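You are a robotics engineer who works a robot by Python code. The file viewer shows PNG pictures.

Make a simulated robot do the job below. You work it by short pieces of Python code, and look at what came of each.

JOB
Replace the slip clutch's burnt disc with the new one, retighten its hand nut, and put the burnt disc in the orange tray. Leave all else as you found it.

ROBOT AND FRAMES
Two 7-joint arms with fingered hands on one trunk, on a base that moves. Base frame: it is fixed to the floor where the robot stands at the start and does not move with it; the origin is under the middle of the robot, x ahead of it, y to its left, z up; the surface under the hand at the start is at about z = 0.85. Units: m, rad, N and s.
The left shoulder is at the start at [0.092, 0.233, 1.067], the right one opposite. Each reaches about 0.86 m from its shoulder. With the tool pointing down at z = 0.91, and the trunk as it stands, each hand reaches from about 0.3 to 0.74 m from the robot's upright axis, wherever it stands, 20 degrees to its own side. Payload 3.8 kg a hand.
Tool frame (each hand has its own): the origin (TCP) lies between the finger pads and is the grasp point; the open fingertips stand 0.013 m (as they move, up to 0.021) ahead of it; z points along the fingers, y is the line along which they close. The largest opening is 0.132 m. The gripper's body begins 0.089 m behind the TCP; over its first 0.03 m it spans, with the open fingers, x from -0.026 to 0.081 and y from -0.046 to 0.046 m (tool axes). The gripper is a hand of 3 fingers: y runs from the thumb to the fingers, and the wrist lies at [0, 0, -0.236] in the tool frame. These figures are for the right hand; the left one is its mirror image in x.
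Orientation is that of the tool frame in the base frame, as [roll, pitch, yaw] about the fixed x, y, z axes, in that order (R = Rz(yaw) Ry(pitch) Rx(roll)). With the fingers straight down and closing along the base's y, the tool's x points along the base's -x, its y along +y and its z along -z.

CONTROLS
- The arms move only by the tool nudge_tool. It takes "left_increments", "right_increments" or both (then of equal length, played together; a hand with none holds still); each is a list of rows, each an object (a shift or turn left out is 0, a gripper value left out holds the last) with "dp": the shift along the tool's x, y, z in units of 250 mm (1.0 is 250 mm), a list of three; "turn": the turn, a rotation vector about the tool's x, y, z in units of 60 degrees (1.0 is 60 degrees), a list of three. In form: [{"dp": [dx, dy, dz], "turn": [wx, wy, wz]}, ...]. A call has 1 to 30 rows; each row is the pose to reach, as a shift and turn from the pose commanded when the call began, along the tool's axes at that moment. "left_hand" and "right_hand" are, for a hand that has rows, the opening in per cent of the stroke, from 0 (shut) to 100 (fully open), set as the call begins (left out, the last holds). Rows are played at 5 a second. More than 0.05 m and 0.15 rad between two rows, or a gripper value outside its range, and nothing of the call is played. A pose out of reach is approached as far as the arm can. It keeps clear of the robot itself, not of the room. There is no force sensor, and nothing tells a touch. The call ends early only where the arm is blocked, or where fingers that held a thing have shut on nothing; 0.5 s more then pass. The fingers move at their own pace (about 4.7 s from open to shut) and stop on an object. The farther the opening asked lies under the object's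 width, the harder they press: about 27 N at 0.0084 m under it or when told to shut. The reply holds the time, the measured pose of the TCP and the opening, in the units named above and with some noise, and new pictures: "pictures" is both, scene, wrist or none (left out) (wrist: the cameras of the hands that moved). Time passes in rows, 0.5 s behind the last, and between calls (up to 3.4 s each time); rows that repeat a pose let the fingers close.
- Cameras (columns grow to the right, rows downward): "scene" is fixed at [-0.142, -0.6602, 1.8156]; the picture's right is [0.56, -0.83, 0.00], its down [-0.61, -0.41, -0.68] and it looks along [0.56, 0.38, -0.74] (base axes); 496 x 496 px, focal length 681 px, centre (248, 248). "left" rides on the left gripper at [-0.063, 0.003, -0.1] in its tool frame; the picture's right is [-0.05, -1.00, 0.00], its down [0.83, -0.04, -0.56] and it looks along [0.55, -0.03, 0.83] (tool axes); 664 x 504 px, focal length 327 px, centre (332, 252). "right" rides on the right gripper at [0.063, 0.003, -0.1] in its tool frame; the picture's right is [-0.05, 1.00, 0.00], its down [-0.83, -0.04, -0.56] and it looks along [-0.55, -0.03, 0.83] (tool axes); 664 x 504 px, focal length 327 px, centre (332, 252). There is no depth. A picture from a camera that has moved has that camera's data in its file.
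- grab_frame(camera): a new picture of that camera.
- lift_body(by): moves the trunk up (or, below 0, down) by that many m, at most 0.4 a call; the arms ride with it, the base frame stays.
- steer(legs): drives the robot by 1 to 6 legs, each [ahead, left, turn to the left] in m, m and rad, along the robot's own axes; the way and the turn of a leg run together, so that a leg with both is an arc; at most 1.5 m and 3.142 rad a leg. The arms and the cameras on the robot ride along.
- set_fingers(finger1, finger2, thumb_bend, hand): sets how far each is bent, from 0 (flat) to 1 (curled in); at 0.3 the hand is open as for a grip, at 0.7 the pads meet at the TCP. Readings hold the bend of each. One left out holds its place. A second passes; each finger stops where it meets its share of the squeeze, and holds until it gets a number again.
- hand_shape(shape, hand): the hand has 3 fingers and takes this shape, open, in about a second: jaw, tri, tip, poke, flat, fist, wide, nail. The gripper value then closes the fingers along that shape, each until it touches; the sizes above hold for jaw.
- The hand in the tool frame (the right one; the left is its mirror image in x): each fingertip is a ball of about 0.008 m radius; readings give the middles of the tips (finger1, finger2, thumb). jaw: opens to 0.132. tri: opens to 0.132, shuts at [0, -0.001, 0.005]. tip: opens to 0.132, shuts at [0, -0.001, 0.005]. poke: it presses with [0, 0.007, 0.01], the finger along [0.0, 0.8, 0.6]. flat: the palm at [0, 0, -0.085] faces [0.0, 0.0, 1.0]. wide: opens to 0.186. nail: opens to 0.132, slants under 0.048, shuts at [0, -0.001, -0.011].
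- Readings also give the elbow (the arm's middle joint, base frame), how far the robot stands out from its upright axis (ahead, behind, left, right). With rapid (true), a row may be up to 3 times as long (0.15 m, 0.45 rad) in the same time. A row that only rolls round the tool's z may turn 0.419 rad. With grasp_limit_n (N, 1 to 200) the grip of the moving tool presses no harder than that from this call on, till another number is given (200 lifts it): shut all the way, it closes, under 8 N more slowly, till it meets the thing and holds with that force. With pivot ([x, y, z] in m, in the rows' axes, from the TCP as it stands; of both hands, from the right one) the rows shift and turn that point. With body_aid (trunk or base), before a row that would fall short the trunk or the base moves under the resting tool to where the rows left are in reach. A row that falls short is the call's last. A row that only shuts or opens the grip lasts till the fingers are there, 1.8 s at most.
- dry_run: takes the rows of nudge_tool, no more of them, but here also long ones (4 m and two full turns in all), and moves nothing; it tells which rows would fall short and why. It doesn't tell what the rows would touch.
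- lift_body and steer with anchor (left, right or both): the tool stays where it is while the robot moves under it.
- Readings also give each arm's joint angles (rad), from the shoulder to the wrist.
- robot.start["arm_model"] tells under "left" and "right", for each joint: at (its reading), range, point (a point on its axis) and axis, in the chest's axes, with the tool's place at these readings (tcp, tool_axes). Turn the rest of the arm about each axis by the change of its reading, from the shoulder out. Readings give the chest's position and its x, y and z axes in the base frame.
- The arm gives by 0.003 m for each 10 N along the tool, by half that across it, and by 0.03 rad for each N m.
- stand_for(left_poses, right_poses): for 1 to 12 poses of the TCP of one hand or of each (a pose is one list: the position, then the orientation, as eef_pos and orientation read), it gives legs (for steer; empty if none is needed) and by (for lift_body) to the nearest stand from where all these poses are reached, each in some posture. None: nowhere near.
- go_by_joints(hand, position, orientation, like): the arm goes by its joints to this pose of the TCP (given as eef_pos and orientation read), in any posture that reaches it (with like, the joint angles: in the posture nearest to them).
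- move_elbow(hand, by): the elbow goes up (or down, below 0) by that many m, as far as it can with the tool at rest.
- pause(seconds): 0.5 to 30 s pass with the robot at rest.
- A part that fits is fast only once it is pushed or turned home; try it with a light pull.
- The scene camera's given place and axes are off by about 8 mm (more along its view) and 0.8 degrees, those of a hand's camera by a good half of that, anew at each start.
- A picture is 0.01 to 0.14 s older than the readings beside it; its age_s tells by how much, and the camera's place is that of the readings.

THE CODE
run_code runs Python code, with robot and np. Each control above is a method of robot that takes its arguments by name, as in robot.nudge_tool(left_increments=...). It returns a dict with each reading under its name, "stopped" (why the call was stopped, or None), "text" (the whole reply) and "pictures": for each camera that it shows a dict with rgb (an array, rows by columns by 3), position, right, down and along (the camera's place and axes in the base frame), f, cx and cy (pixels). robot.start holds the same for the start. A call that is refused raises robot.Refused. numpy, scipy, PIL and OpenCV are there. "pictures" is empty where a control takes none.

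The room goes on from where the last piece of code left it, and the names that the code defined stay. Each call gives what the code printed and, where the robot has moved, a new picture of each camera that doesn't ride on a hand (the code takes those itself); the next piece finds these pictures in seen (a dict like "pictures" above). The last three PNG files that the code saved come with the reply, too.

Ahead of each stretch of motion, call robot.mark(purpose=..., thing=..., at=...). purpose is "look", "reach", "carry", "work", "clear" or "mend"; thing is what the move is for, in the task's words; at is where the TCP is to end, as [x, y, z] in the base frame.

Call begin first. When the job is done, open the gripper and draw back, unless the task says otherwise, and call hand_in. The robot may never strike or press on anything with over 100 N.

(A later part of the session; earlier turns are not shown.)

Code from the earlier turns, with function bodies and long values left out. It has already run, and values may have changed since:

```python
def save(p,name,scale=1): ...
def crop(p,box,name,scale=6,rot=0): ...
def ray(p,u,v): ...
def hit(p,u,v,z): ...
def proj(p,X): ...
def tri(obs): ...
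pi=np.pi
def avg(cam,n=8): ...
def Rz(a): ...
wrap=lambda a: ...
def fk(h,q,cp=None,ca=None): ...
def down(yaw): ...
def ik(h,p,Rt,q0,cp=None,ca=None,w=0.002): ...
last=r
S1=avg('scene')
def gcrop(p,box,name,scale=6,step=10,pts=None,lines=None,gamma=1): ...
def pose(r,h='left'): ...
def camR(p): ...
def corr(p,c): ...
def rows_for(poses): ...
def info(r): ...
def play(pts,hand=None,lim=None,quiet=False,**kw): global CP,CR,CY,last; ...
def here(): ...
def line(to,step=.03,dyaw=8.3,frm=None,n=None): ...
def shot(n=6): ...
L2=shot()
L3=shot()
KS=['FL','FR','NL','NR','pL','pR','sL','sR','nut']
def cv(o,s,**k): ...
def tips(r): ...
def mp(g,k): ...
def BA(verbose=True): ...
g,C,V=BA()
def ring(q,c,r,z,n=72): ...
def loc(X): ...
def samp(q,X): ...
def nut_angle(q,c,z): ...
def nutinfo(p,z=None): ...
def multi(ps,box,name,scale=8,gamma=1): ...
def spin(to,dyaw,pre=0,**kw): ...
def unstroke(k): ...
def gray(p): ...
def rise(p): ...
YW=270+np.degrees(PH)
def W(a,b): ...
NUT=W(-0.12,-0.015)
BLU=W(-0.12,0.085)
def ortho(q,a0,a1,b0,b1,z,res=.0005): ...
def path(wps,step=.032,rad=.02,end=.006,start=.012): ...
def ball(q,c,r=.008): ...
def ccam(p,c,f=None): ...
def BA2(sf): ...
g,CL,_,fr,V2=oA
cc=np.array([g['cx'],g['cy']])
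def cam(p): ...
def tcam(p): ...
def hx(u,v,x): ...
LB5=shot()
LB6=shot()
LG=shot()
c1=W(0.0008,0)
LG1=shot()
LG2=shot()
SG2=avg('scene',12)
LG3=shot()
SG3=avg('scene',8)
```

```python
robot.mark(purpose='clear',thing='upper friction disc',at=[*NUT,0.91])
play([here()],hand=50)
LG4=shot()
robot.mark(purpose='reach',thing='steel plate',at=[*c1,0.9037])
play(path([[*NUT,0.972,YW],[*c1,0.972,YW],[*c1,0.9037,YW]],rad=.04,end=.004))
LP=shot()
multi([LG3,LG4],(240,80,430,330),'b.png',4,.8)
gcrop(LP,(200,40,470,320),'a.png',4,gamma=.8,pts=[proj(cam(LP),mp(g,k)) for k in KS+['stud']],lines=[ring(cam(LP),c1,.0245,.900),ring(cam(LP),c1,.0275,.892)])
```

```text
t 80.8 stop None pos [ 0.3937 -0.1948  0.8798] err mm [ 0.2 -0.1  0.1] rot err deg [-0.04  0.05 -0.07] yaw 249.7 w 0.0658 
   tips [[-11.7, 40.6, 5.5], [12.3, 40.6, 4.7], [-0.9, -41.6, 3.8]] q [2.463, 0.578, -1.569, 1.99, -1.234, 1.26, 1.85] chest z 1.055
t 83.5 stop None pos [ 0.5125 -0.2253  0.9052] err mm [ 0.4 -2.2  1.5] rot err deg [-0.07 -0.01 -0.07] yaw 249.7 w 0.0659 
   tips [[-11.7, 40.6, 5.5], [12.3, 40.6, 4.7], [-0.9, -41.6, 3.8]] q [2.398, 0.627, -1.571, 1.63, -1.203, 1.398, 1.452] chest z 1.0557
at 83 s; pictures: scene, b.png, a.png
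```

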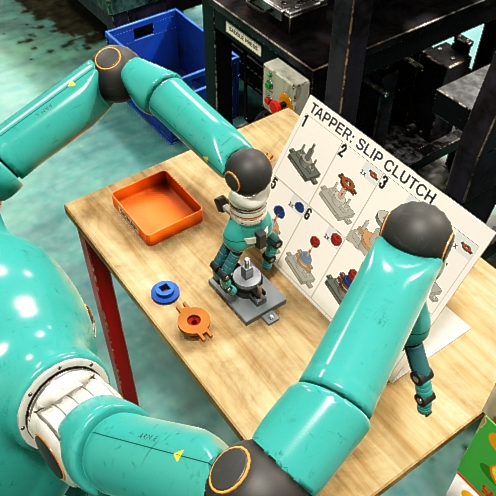

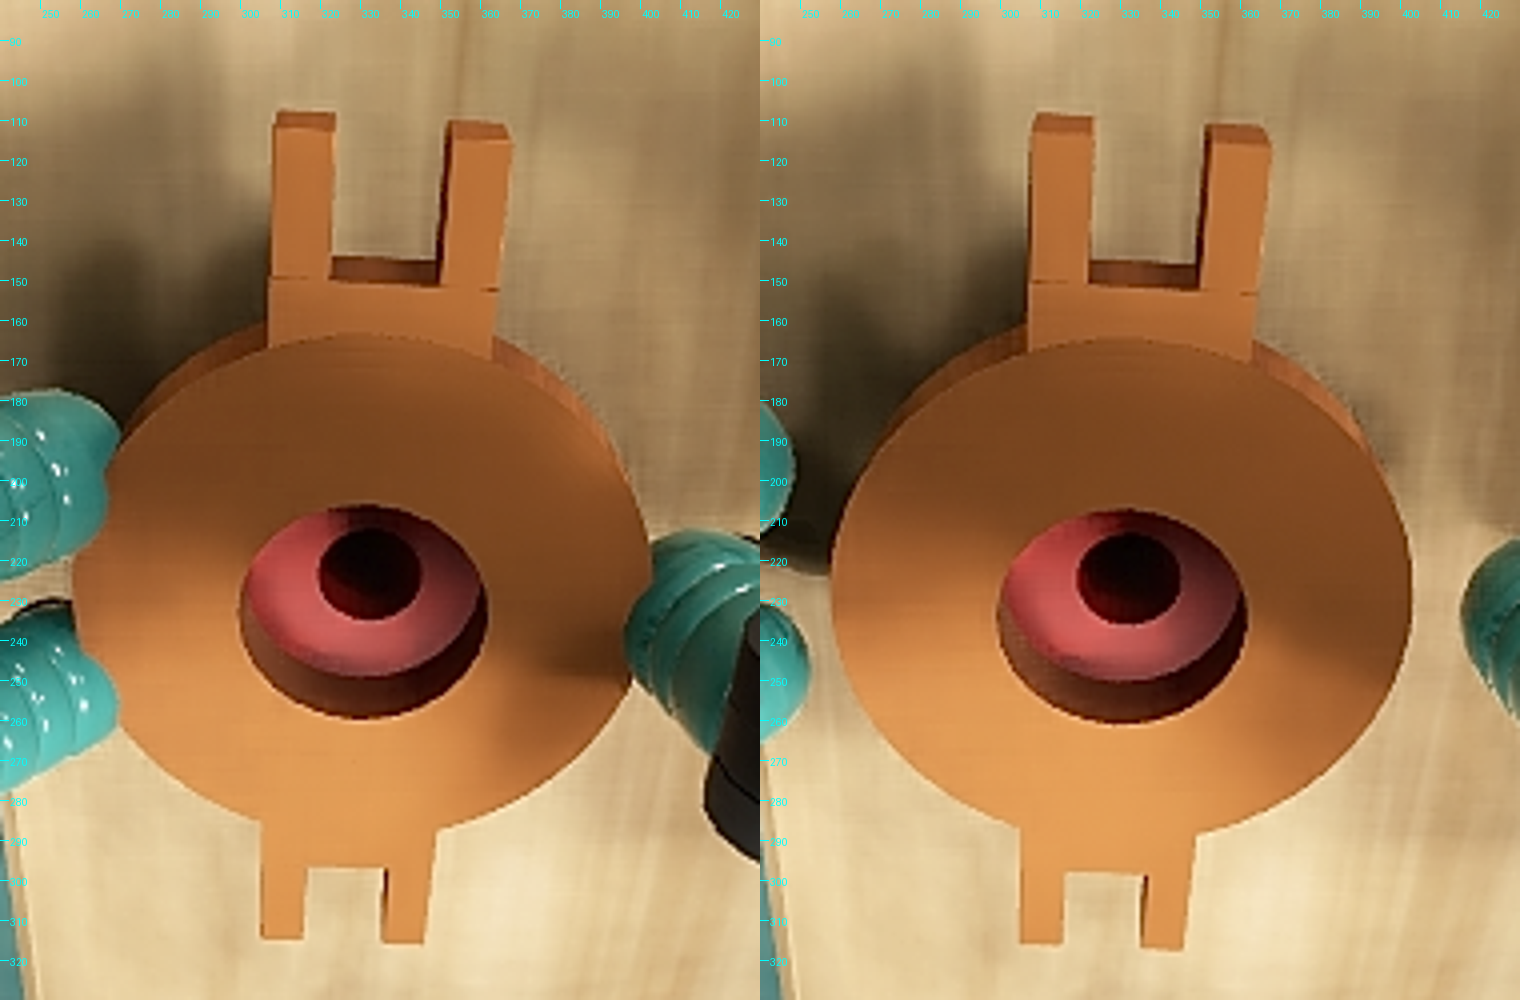

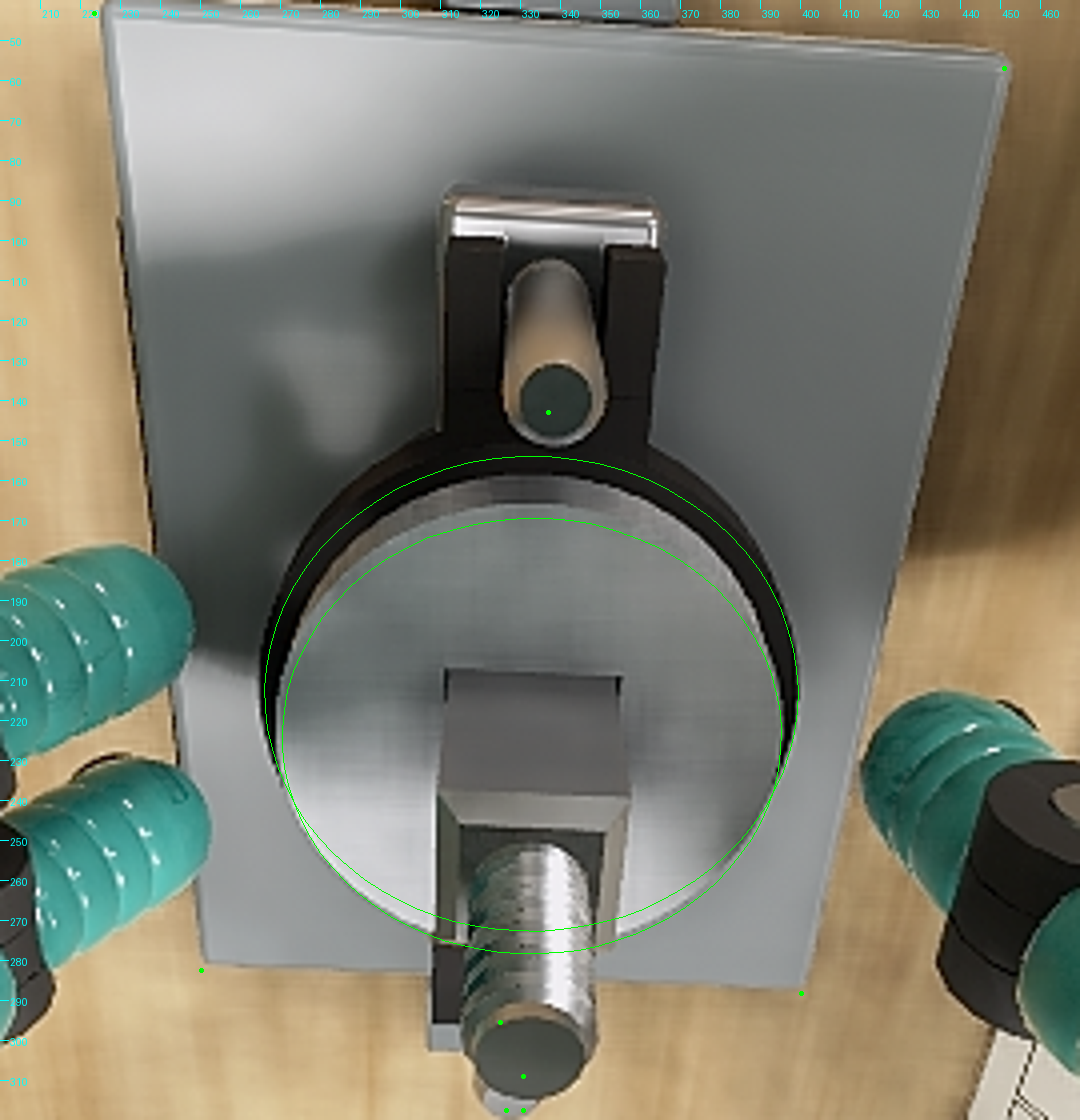

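```python
c2=W(0.0010,0.0008)
play([[*c2,0.9035,YW]]*4,hand=0,lim=18)
LP1=shot()
robot.mark(purpose='carry',thing='steel plate',at=[*BLU,0.879])
if 0.040<last['left_width']<0.050:
    play(line([*c2,0.9155,YW],step=.004))
LP2=shot();SP2=avg('scene',12)
multi([LP1,LP2],(240,80,430,330),'a.png',4,.8)
gcrop(SP2,(205,235,285,315),'b.png',11,gamma=.7)
```

```text
t 85.4 stop None pos [ 0.5138 -0.2237  0.9031] err mm [ 1.2 -1.2 -0.4] rot err deg [-0.04  0.05 -0.07] yaw 249.7 w 0.0432 
   tips [[-12.0, 29.0, 5.0], [12.0, 30.2, 4.6], [0.1, -28.3, 3.6]] q [2.396, 0.63, -1.573, 1.632, -1.206, 1.396, 1.449] chest z 1.0557
t 86.3 stop None pos [ 0.5141 -0.2231  0.9157] err mm [ 1.5 -0.6  0.2] rot err deg [-0.07 -0.01 -0.07] yaw 249.7 w 0.0432 
   tips [[-12.0, 29.0, 5.0], [12.0, 30.2, 4.6], [0.1, -28.3, 3.6]] q [2.41, 0.637, -1.56, 1.625, -1.189, 1.417, 1.442] chest z 1.0557
at 86 s; pictures: scene, a.png, b.png
```

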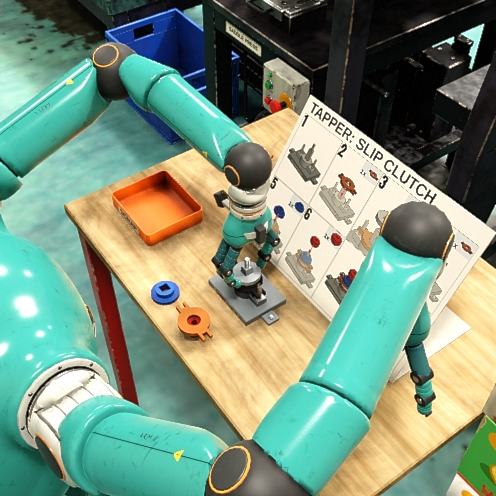

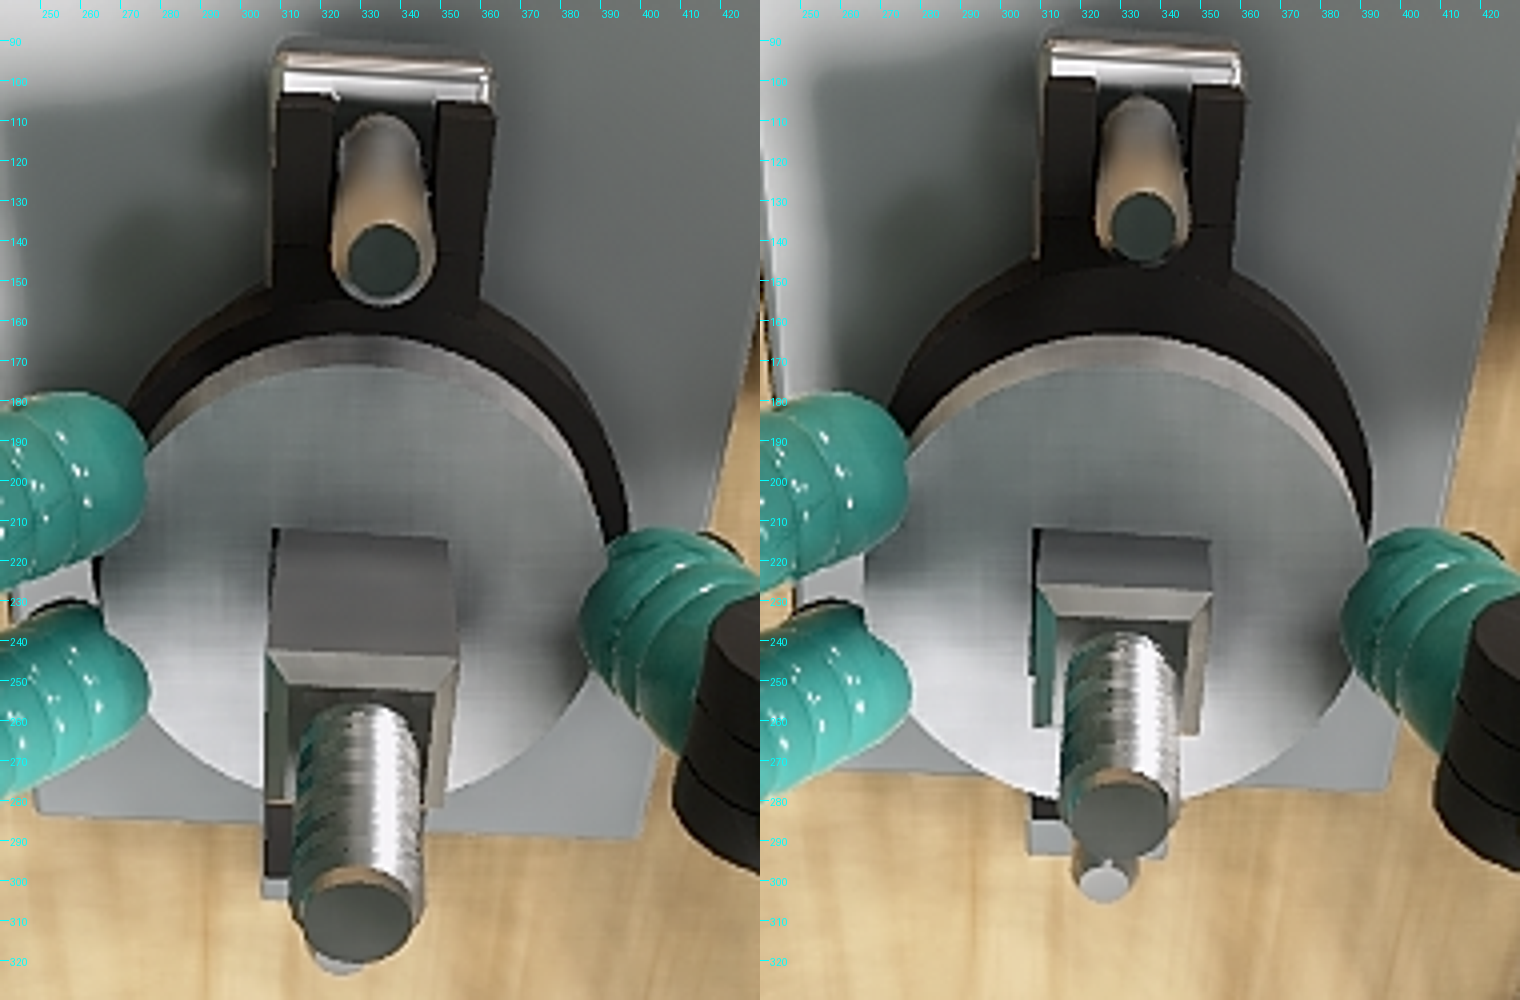

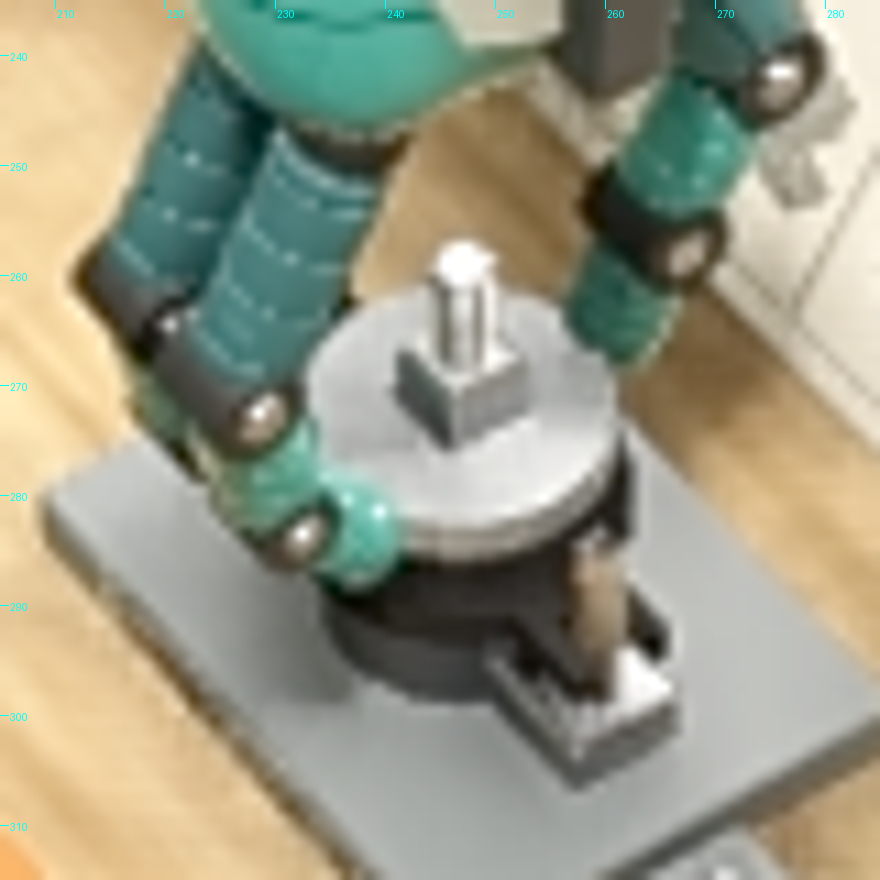

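```python
BL2=BLU+(W(0.001,0)-cc)
play(line([*c2,0.9395,YW],step=.008)[:3]+(lambda s:s)([]) ,quiet=True) if False else None
play(path([[*c2,0.984,YW],[*BL2,0.975,YW],[*BL2,0.878,YW]],rad=.022,end=.004,start=.005))
LP3=shot();SP3=avg('scene',8)
multi([LP2,LP3],(240,80,430,330),'a.png',4,.8)
gcrop(SP3,(120,240,220,340),'b.png',9,gamma=.7)
```

```text
t 89.0 stop None pos [ 0.4298 -0.1015  0.8786] err mm [ 0.6 -0.3  0.6] rot err deg [-0.04  0.05 -0.07] yaw 249.7 w 0.0431 
   tips [[-12.0, 29.0, 5.0], [12.0, 30.2, 4.6], [0.4, -29.7, 4.0]] q [2.417, 0.892, -1.588, 2.26, -1.278, 1.265, 1.803] chest z 1.0549
at 89 s; pictures: scene, a.png, b.png
```

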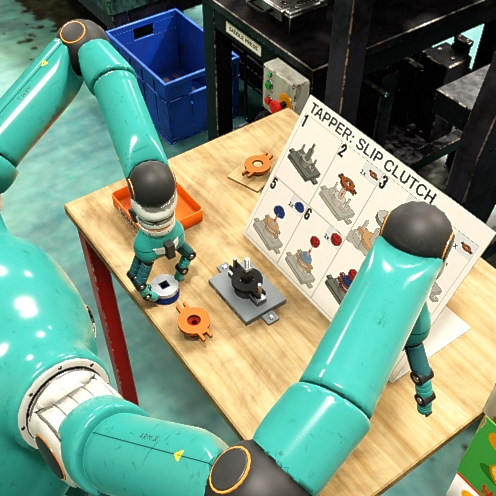

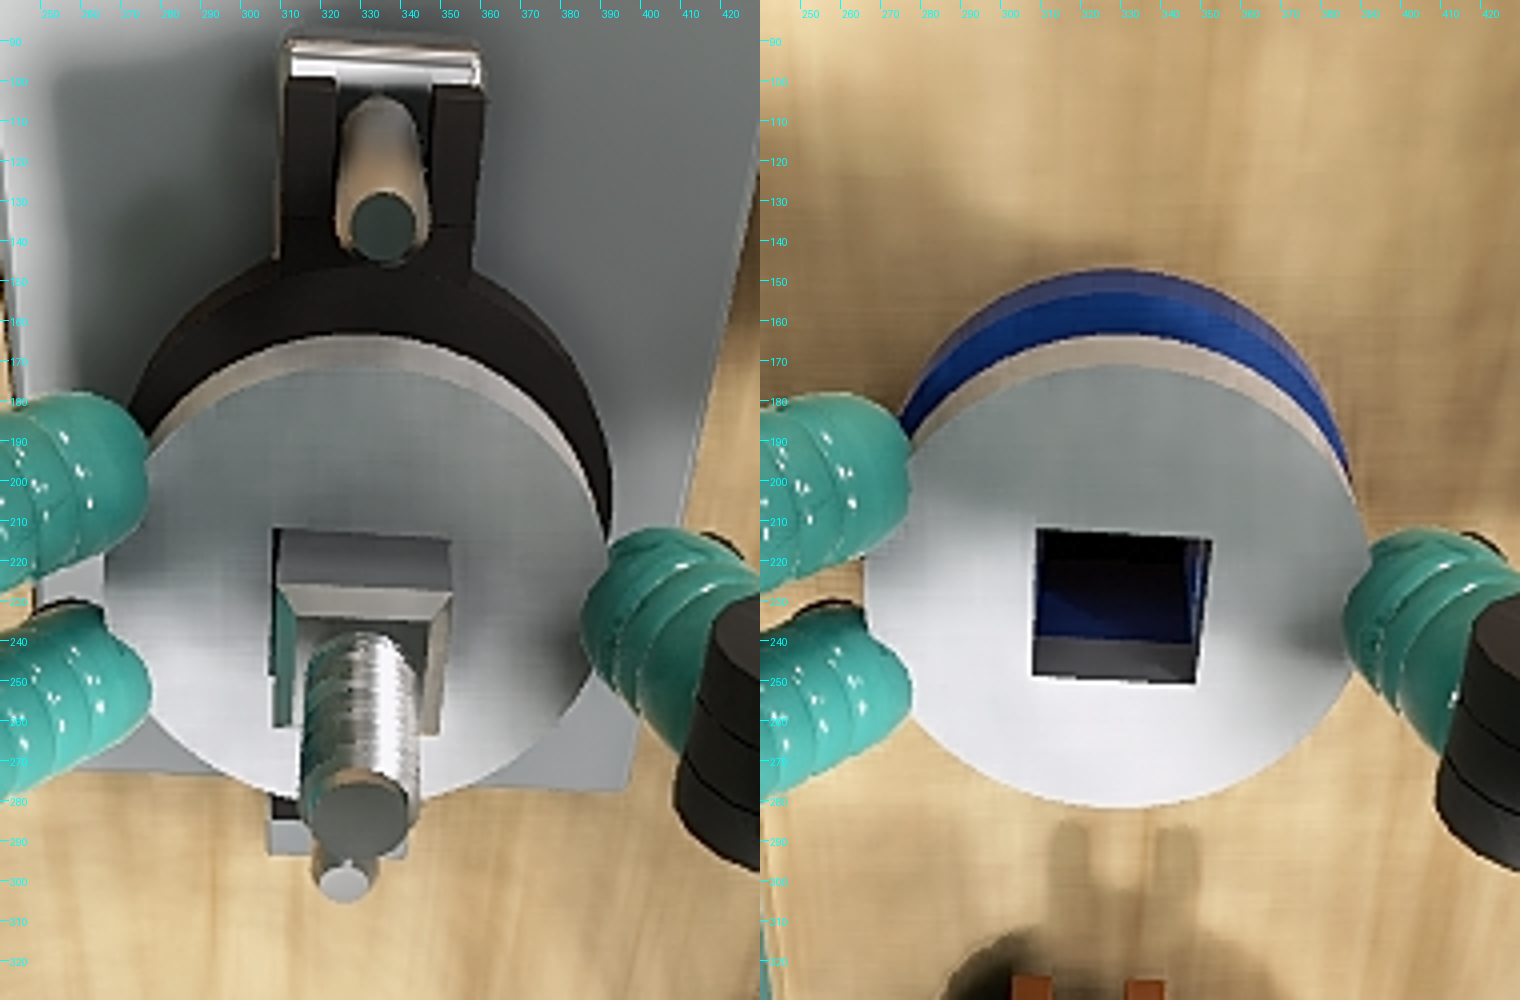

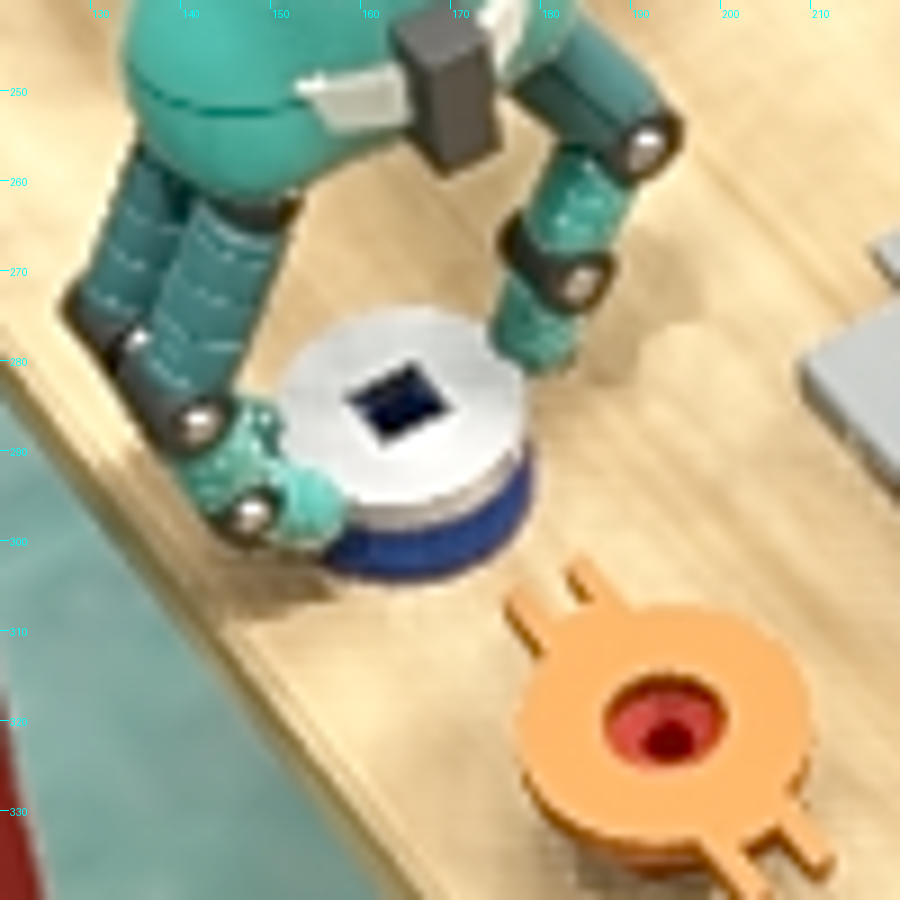

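```python
robot.mark(purpose='clear',thing='steel plate',at=[*BL2,0.91])
play([here()],hand=52)
LP4=shot()
c3=W(0.0007,0.0003)
robot.mark(purpose='reach',thing='burnt disc',at=[*c3,0.8945])
play(path([[*BL2,0.972,YW],[*c3,0.972,YW],[*c3,0.8945,YW]],rad=.04,end=.004))
LK=shot()
multi([LP3,LP4],(240,80,430,330),'b.png',4,.8)
gcrop(LK,(200,40,470,340),'a.png',4,gamma=.7,pts=[proj(cam(LK),mp(g,k)) for k in KS+['stud']],lines=[ring(cam(LK),c3,.0275,.892)])
SC=corr(S1,C['scene']);q2=ccam(L2,CL+V2[1]);q3=ccam(L3,CL+V2[2])
TR=[]
for s_,l_ in [((825,390),(432,622)),((395,608),(678,680)),((97,275),(597,826)),((520,82),(395,785))]:
    X,e=tri([(SC,100+s_[0]/8,160+s_[1]/8),(q2,l_[0]/2,l_[1]/2)]);TR.append(X);print(X,loc(X),e)
TRAY=np.mean(TR,0);print(TRAY)
print(tri([(SC,215+513/12,130+405/12),(q3,758/2,863/2),(q2,68/2,595/2)]))
gcrop(L3,(340,375,440,460),'c.png',10)
```

```text
t 90.2 stop None pos [ 0.4294 -0.1001  0.8789] err mm [0.2 1.1 0.9] rot err deg [-0.04  0.05 -0.07] yaw 249.7 w 0.0674 
   tips [[-11.9, 41.2, 5.1], [12.6, 41.4, 5.2], [0.2, -42.8, 3.6]] q [2.416, 0.892, -1.59, 2.262, -1.283, 1.264, 1.805] chest z 1.0549
t 92.9 stop None pos [ 0.5118 -0.2219  0.8939] err mm [-0.3  0.9 -0.6] rot err deg [-0.07 -0.01 -0.07] yaw 249.7 w 0.0678 
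   tips [[-11.9, 41.2, 5.1], [12.6, 41.4, 5.2], [0.2, -42.8, 3.6]] q [2.384, 0.628, -1.573, 1.644, -1.222, 1.388, 1.463] chest z 1.0555
[ 0.6213 -0.0431  0.8805] [0.0416 0.2066 0.8805] [array([0. , 0.2]), array([-0.2,  0.3])]
[ 0.497  -0.0093  0.888 ] [-0.0867  0.1957  0.888 ] [array([0.3, 0.9]), array([-0.6,  1.5])]
[0.5445 0.127  0.8891] [-0.0888  0.34    0.8891] [array([0. , 0.7]), array([-0.7,  1. ])]
[0.6657 0.0888 0.8858] [0.0382 0.3457 0.8858] [array([-0.1,  0.3]), array([-0.5,  0.4])]
[0.5821 0.0409 0.8859]
(array([ 0.8096, -0.048 ,  0.8681]), [array([-0.6,  0. ]), array([-0. ,  0.5]), array([-0.6, -1. ])])
at 93 s; pictures: scene, b.png, a.png, c.png
```

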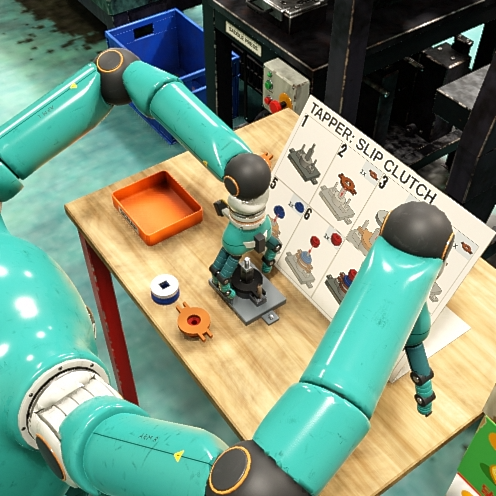

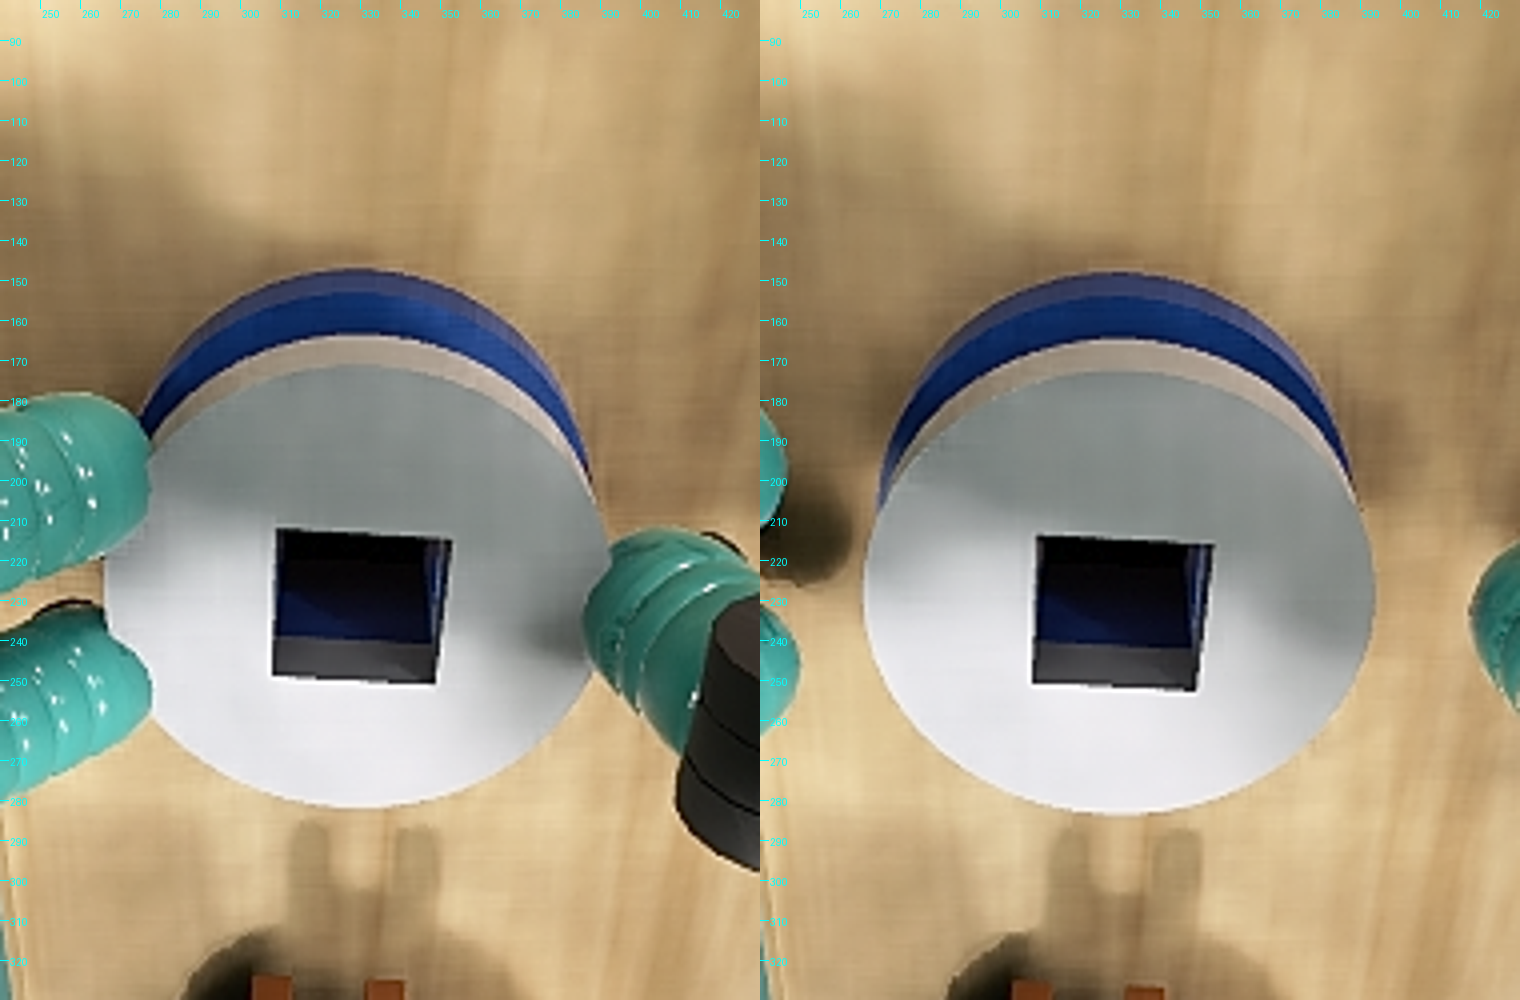

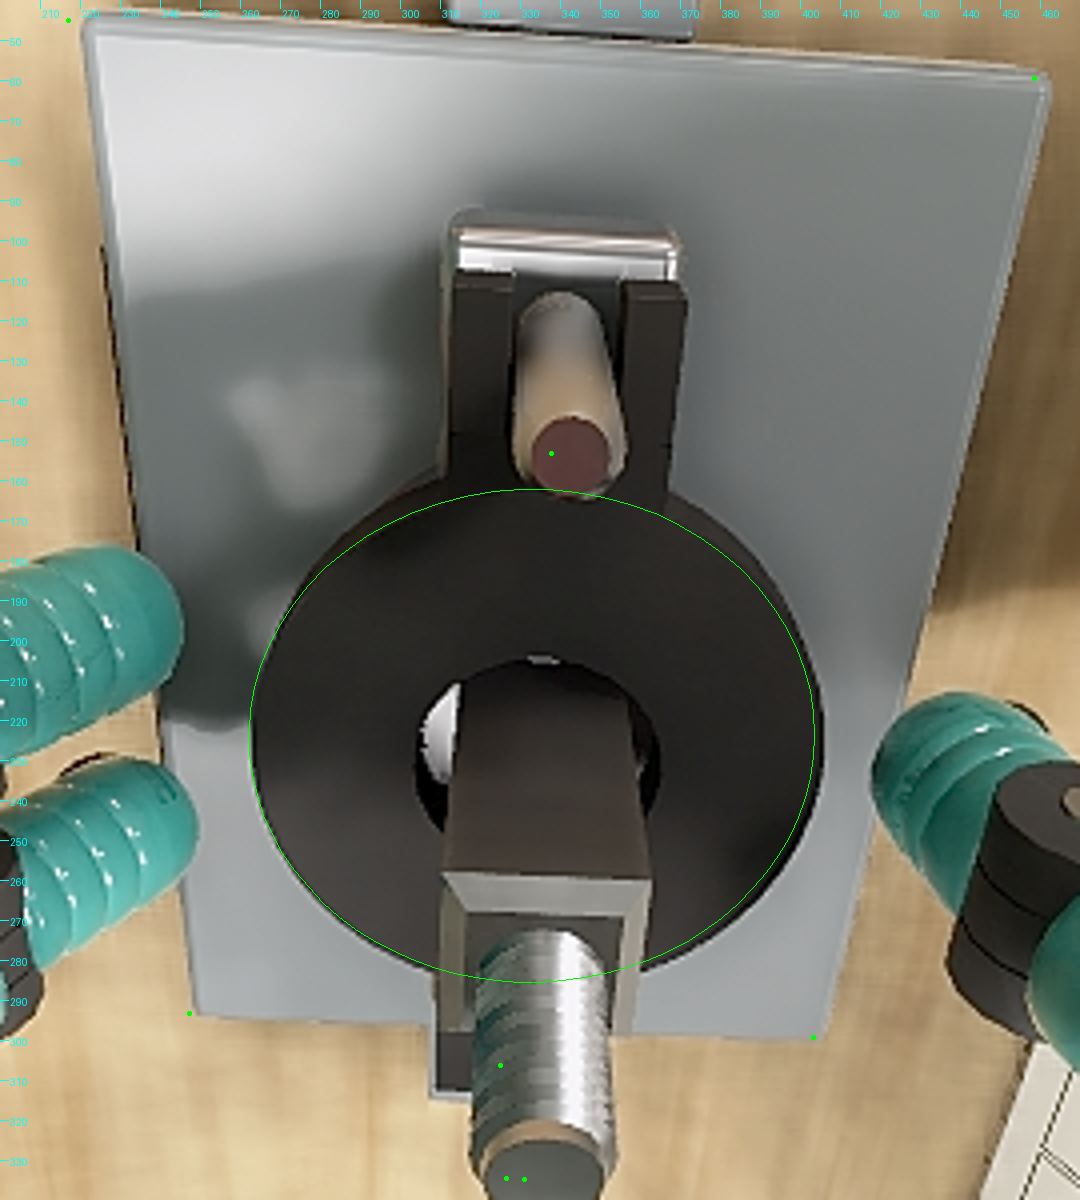

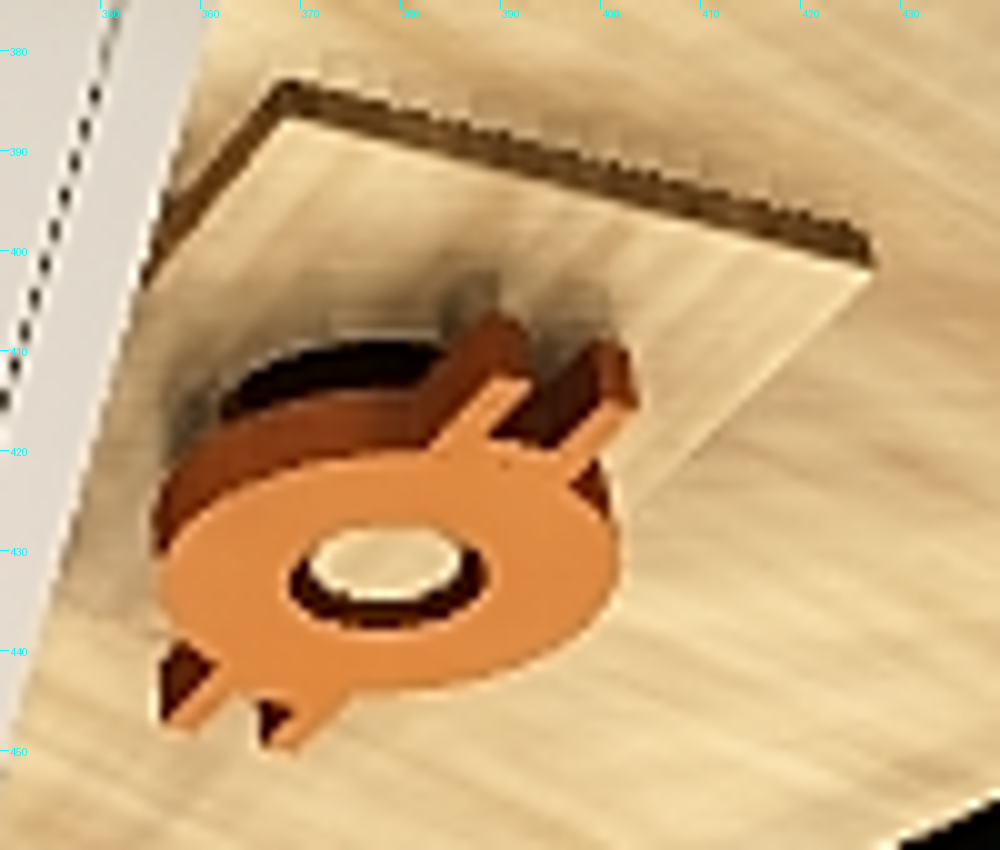

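```python
c4=W(0.0019,0.0003)
play([[*c4,0.8948,YW]]*4,hand=0,lim=18)
LK1=shot()
YT=200.
TP=TRAY[:2]-0.008*down(YT)[:2,1]
robot.mark(purpose='carry',thing='burnt disc',at=[*TP,0.8655])
if 0.045<last['left_width']<0.056:
    play(line([*c4,0.927,YW],step=.007))
LK2=shot()
multi([LK1,LK2],(240,80,430,330),'a.png',4,.6)
```

```text
t 94.2 stop None pos [ 0.5137 -0.2228  0.8945] err mm [ 0.5  0.4 -0.3] rot err deg [-0.07 -0.01 -0.07] yaw 249.7 w 0.0478 
   tips [[-12.1, 32.3, 5.5], [11.4, 32.1, 5.3], [0.1, -33.5, 4.2]] q [2.382, 0.628, -1.573, 1.641, -1.222, 1.389, 1.457] chest z 1.0555
t 95.6 stop None pos [ 0.5148 -0.224   0.9286] err mm [ 1.6 -0.8  1.6] rot err deg [-0.07 -0.01 -0.07] yaw 249.7 w 0.0478 
   tips [[-11.7, 30.6, 5.0], [11.4, 32.1, 5.3], [-0.1, -31.6, 3.9]] q [2.436, 0.641, -1.555, 1.611, -1.164, 1.435, 1.431] chest z 1.0555
at 96 s; pictures: scene, a.png
```

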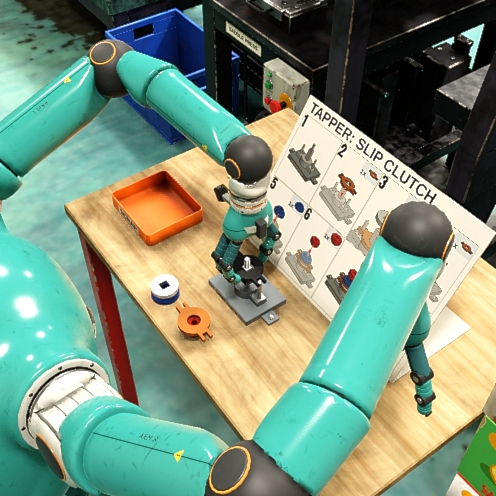

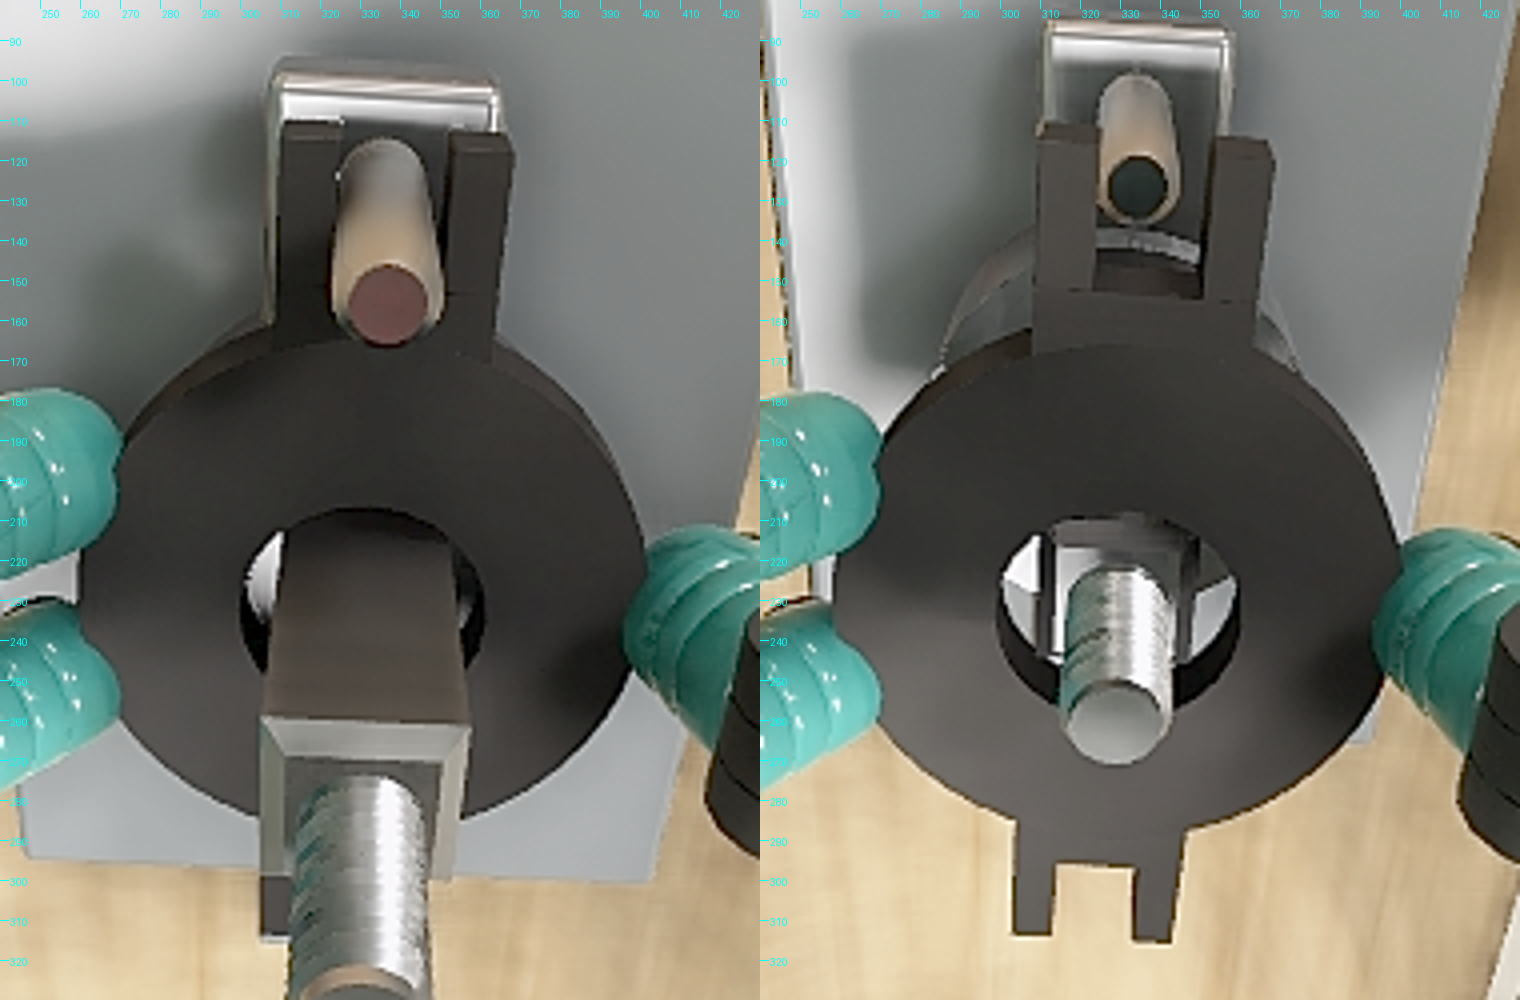

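```python
pts=path([[*c4,0.985,YW],[*TP,0.965,YT],[*TP,0.866,YT]],rad=.025,end=.004,step=.036)
print(len(pts))
play(pts)
LK3=shot();SK3=avg('scene',8)
save(LK3,'a.png',1.6);gcrop(SK3,(95,130,225,260),'b.png',7)
```

```text
14
t 98.7 stop None pos [0.5856 0.0353 0.8685] err mm [0.8 1.9 2.5] rot err deg [-0.01  0.12 -0.26] yaw 200.0 w 0.0479 
   tips [[-11.7, 30.6, 5.0], [11.4, 32.1, 5.3], [-0.1, -31.6, 3.9]] q [2.096, 1.428, -1.471, 2.155, -1.372, 1.433, 0.297] chest z 1.0549
at 99 s; pictures: scene, a.png, b.png
```

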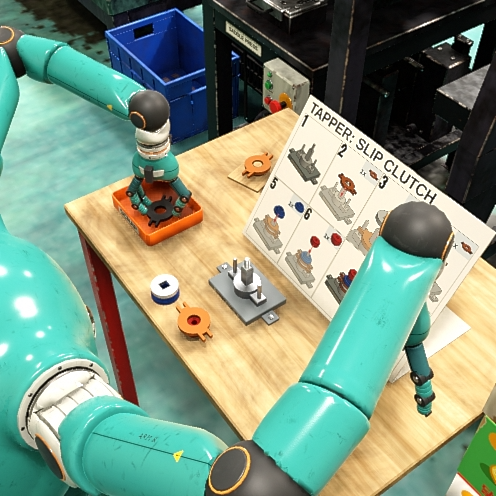

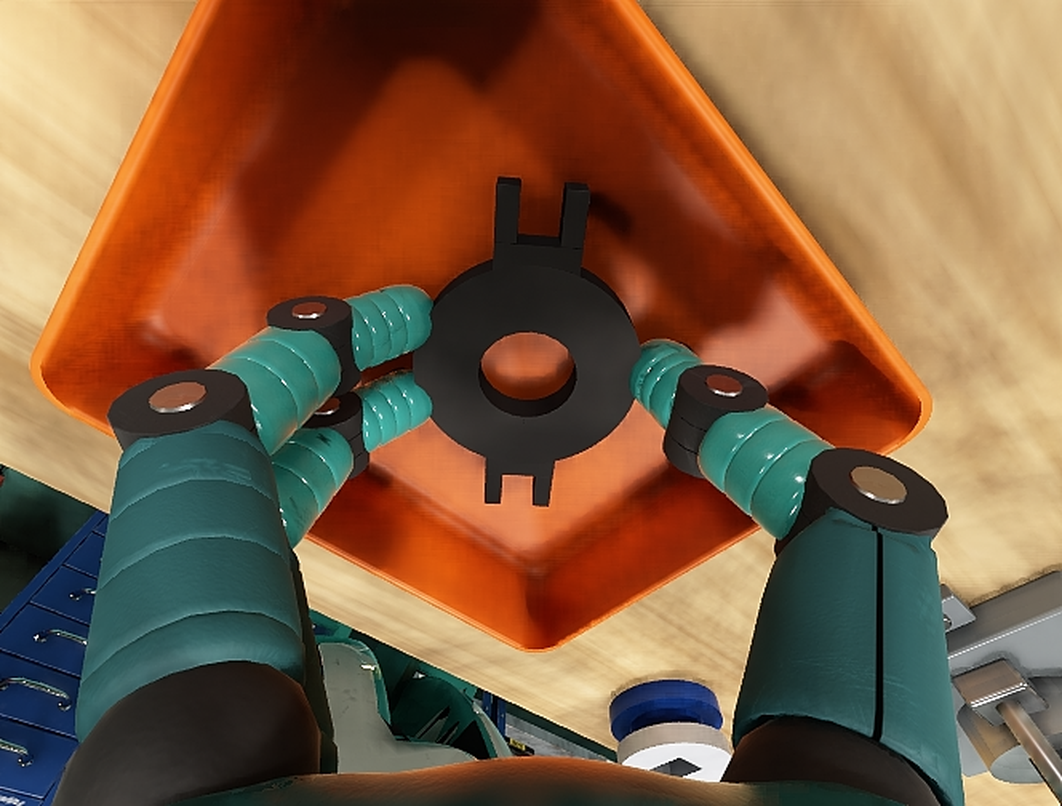

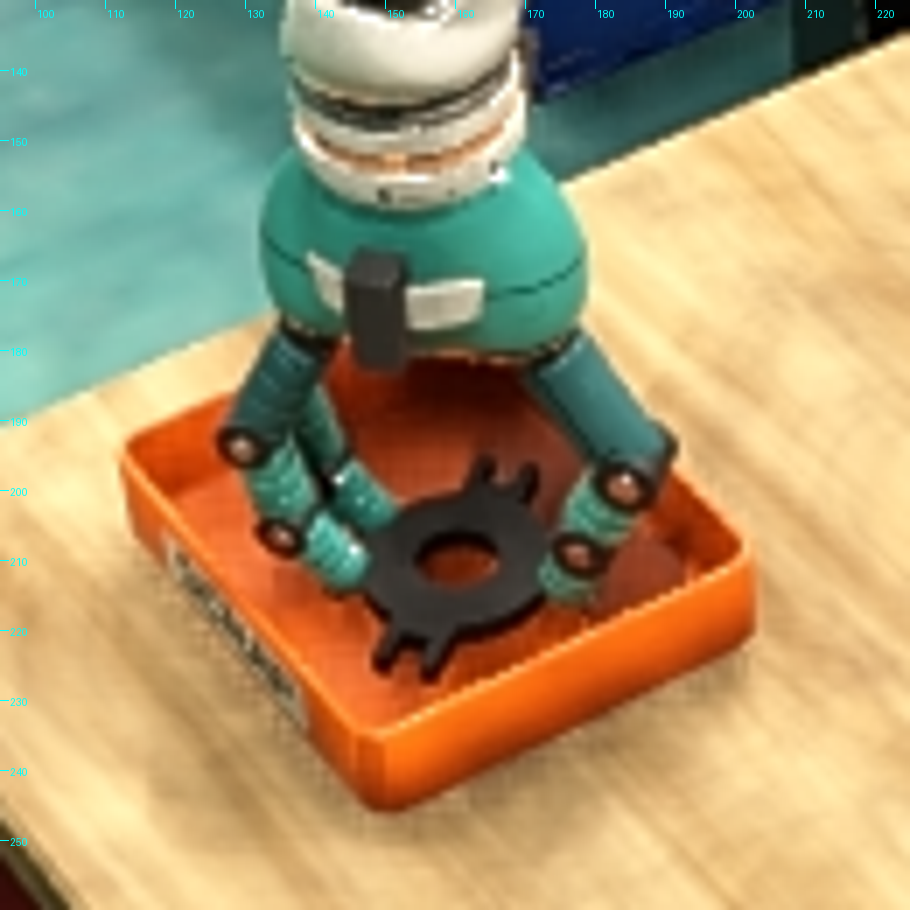

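```python
print('board corner',loc(hit(SC,243,233,.85)))
ND=np.array([0.8096,-0.048]);YN=177.5
print(robot.dry_run(left_increments=rows_for([(np.r_[TP,.94],down(YT)),(np.r_[ND,.94],down(YN)),(np.r_[ND,.868],down(YN))]))['text'])
robot.mark(purpose='clear',thing='burnt disc',at=[*TP,0.93])
play([[*TP,0.8685,YT]]*3,hand=48)
LK4=shot()
save(LK4,'a.png',1.2)
```

```text
board corner [0.0839 0.13   0.85  ]
every row is in reach
left fingertips at the last pose, as now bent (base frame): [[0.824, -0.018, 0.863], [0.8, -0.016, 0.863], [0.809, -0.081, 0.864]]
t 99.8 stop None pos [0.5863 0.0326 0.8675] err mm [ 1.5 -0.8 -1. ] rot err deg [-0.07  0.1  -0.26] yaw 200.0 w 0.0634 
   tips [[-11.6, 39.5, 4.3], [12.1, 39.4, 5.2], [0.5, -41.3, 3.3]] q [2.098, 1.428, -1.47, 2.15, -1.37, 1.433, 0.295] chest z 1.0536
at 100 s; pictures: scene, a.png
```

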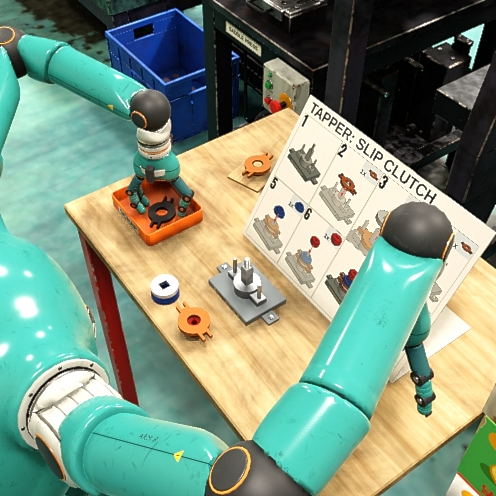

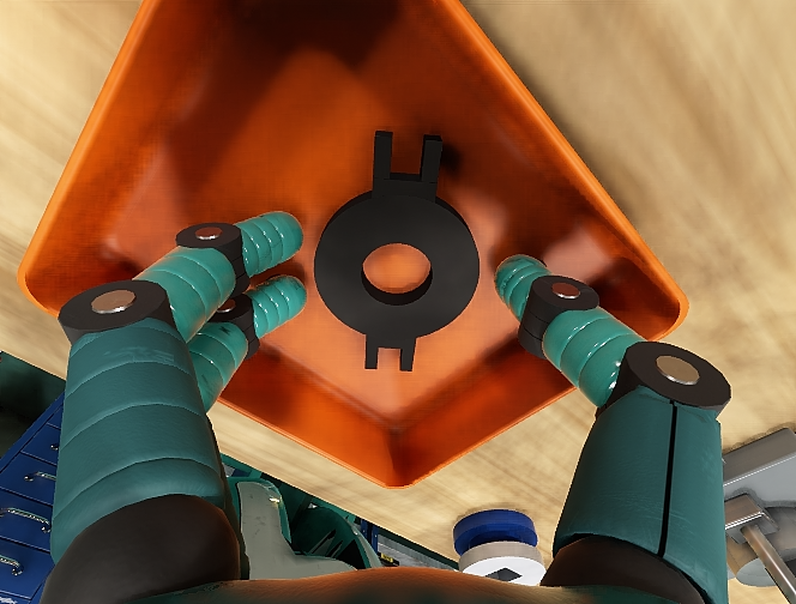

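```python
robot.mark(purpose='reach',thing='new disc',at=[*ND,0.87])
play(path([[*TP,0.94,YT],[*ND,0.94,YN],[*ND,0.90,YN]],rad=.03,step=.036),hand=53)
LD=shot();SD=avg('scene',8)
def disc_outline(c,z,yaw):
    Rm=Rz(np.radians(yaw))[:2,:2];a=np.linspace(0,2*pi,73);ls=[np.stack([r*np.cos(a),r*np.sin(a)],1) for r in (.0277,.012)]
    e=np.array([(.026,.0095),(.044,.0095),(.044,.0045),(.0325,.0045),(.0325,-.0045),(.044,-.0045),(.044,-.0095),(.026,-.0095)]);ls+=[e,-e]
    return [np.c_[l@Rm.T+c,np.full(len(l),z)] for l in ls]
gcrop(LD,(230,70,440,300),'a.png',5,lines=[proj(cam(LD),l) for l in disc_outline(ND,.868,YN)])
gcrop(SD,(200,80,320,210),'b.png',7)
```

```text
t 102.6 stop None pos [ 0.811  -0.0483  0.8991] err mm [ 1.4 -0.3 -0.9] rot err deg [ 0.03 -0.   -0.34] yaw 177.5 w 0.0702 
   tips [[-12.6, 43.2, 5.0], [11.6, 44.6, 4.9], [0.4, -44.1, 4.5]] q [2.135, 0.853, -1.456, 0.864, -1.382, 1.616, -0.792] chest z 1.0534
at 103 s; pictures: scene, a.png, b.png
```

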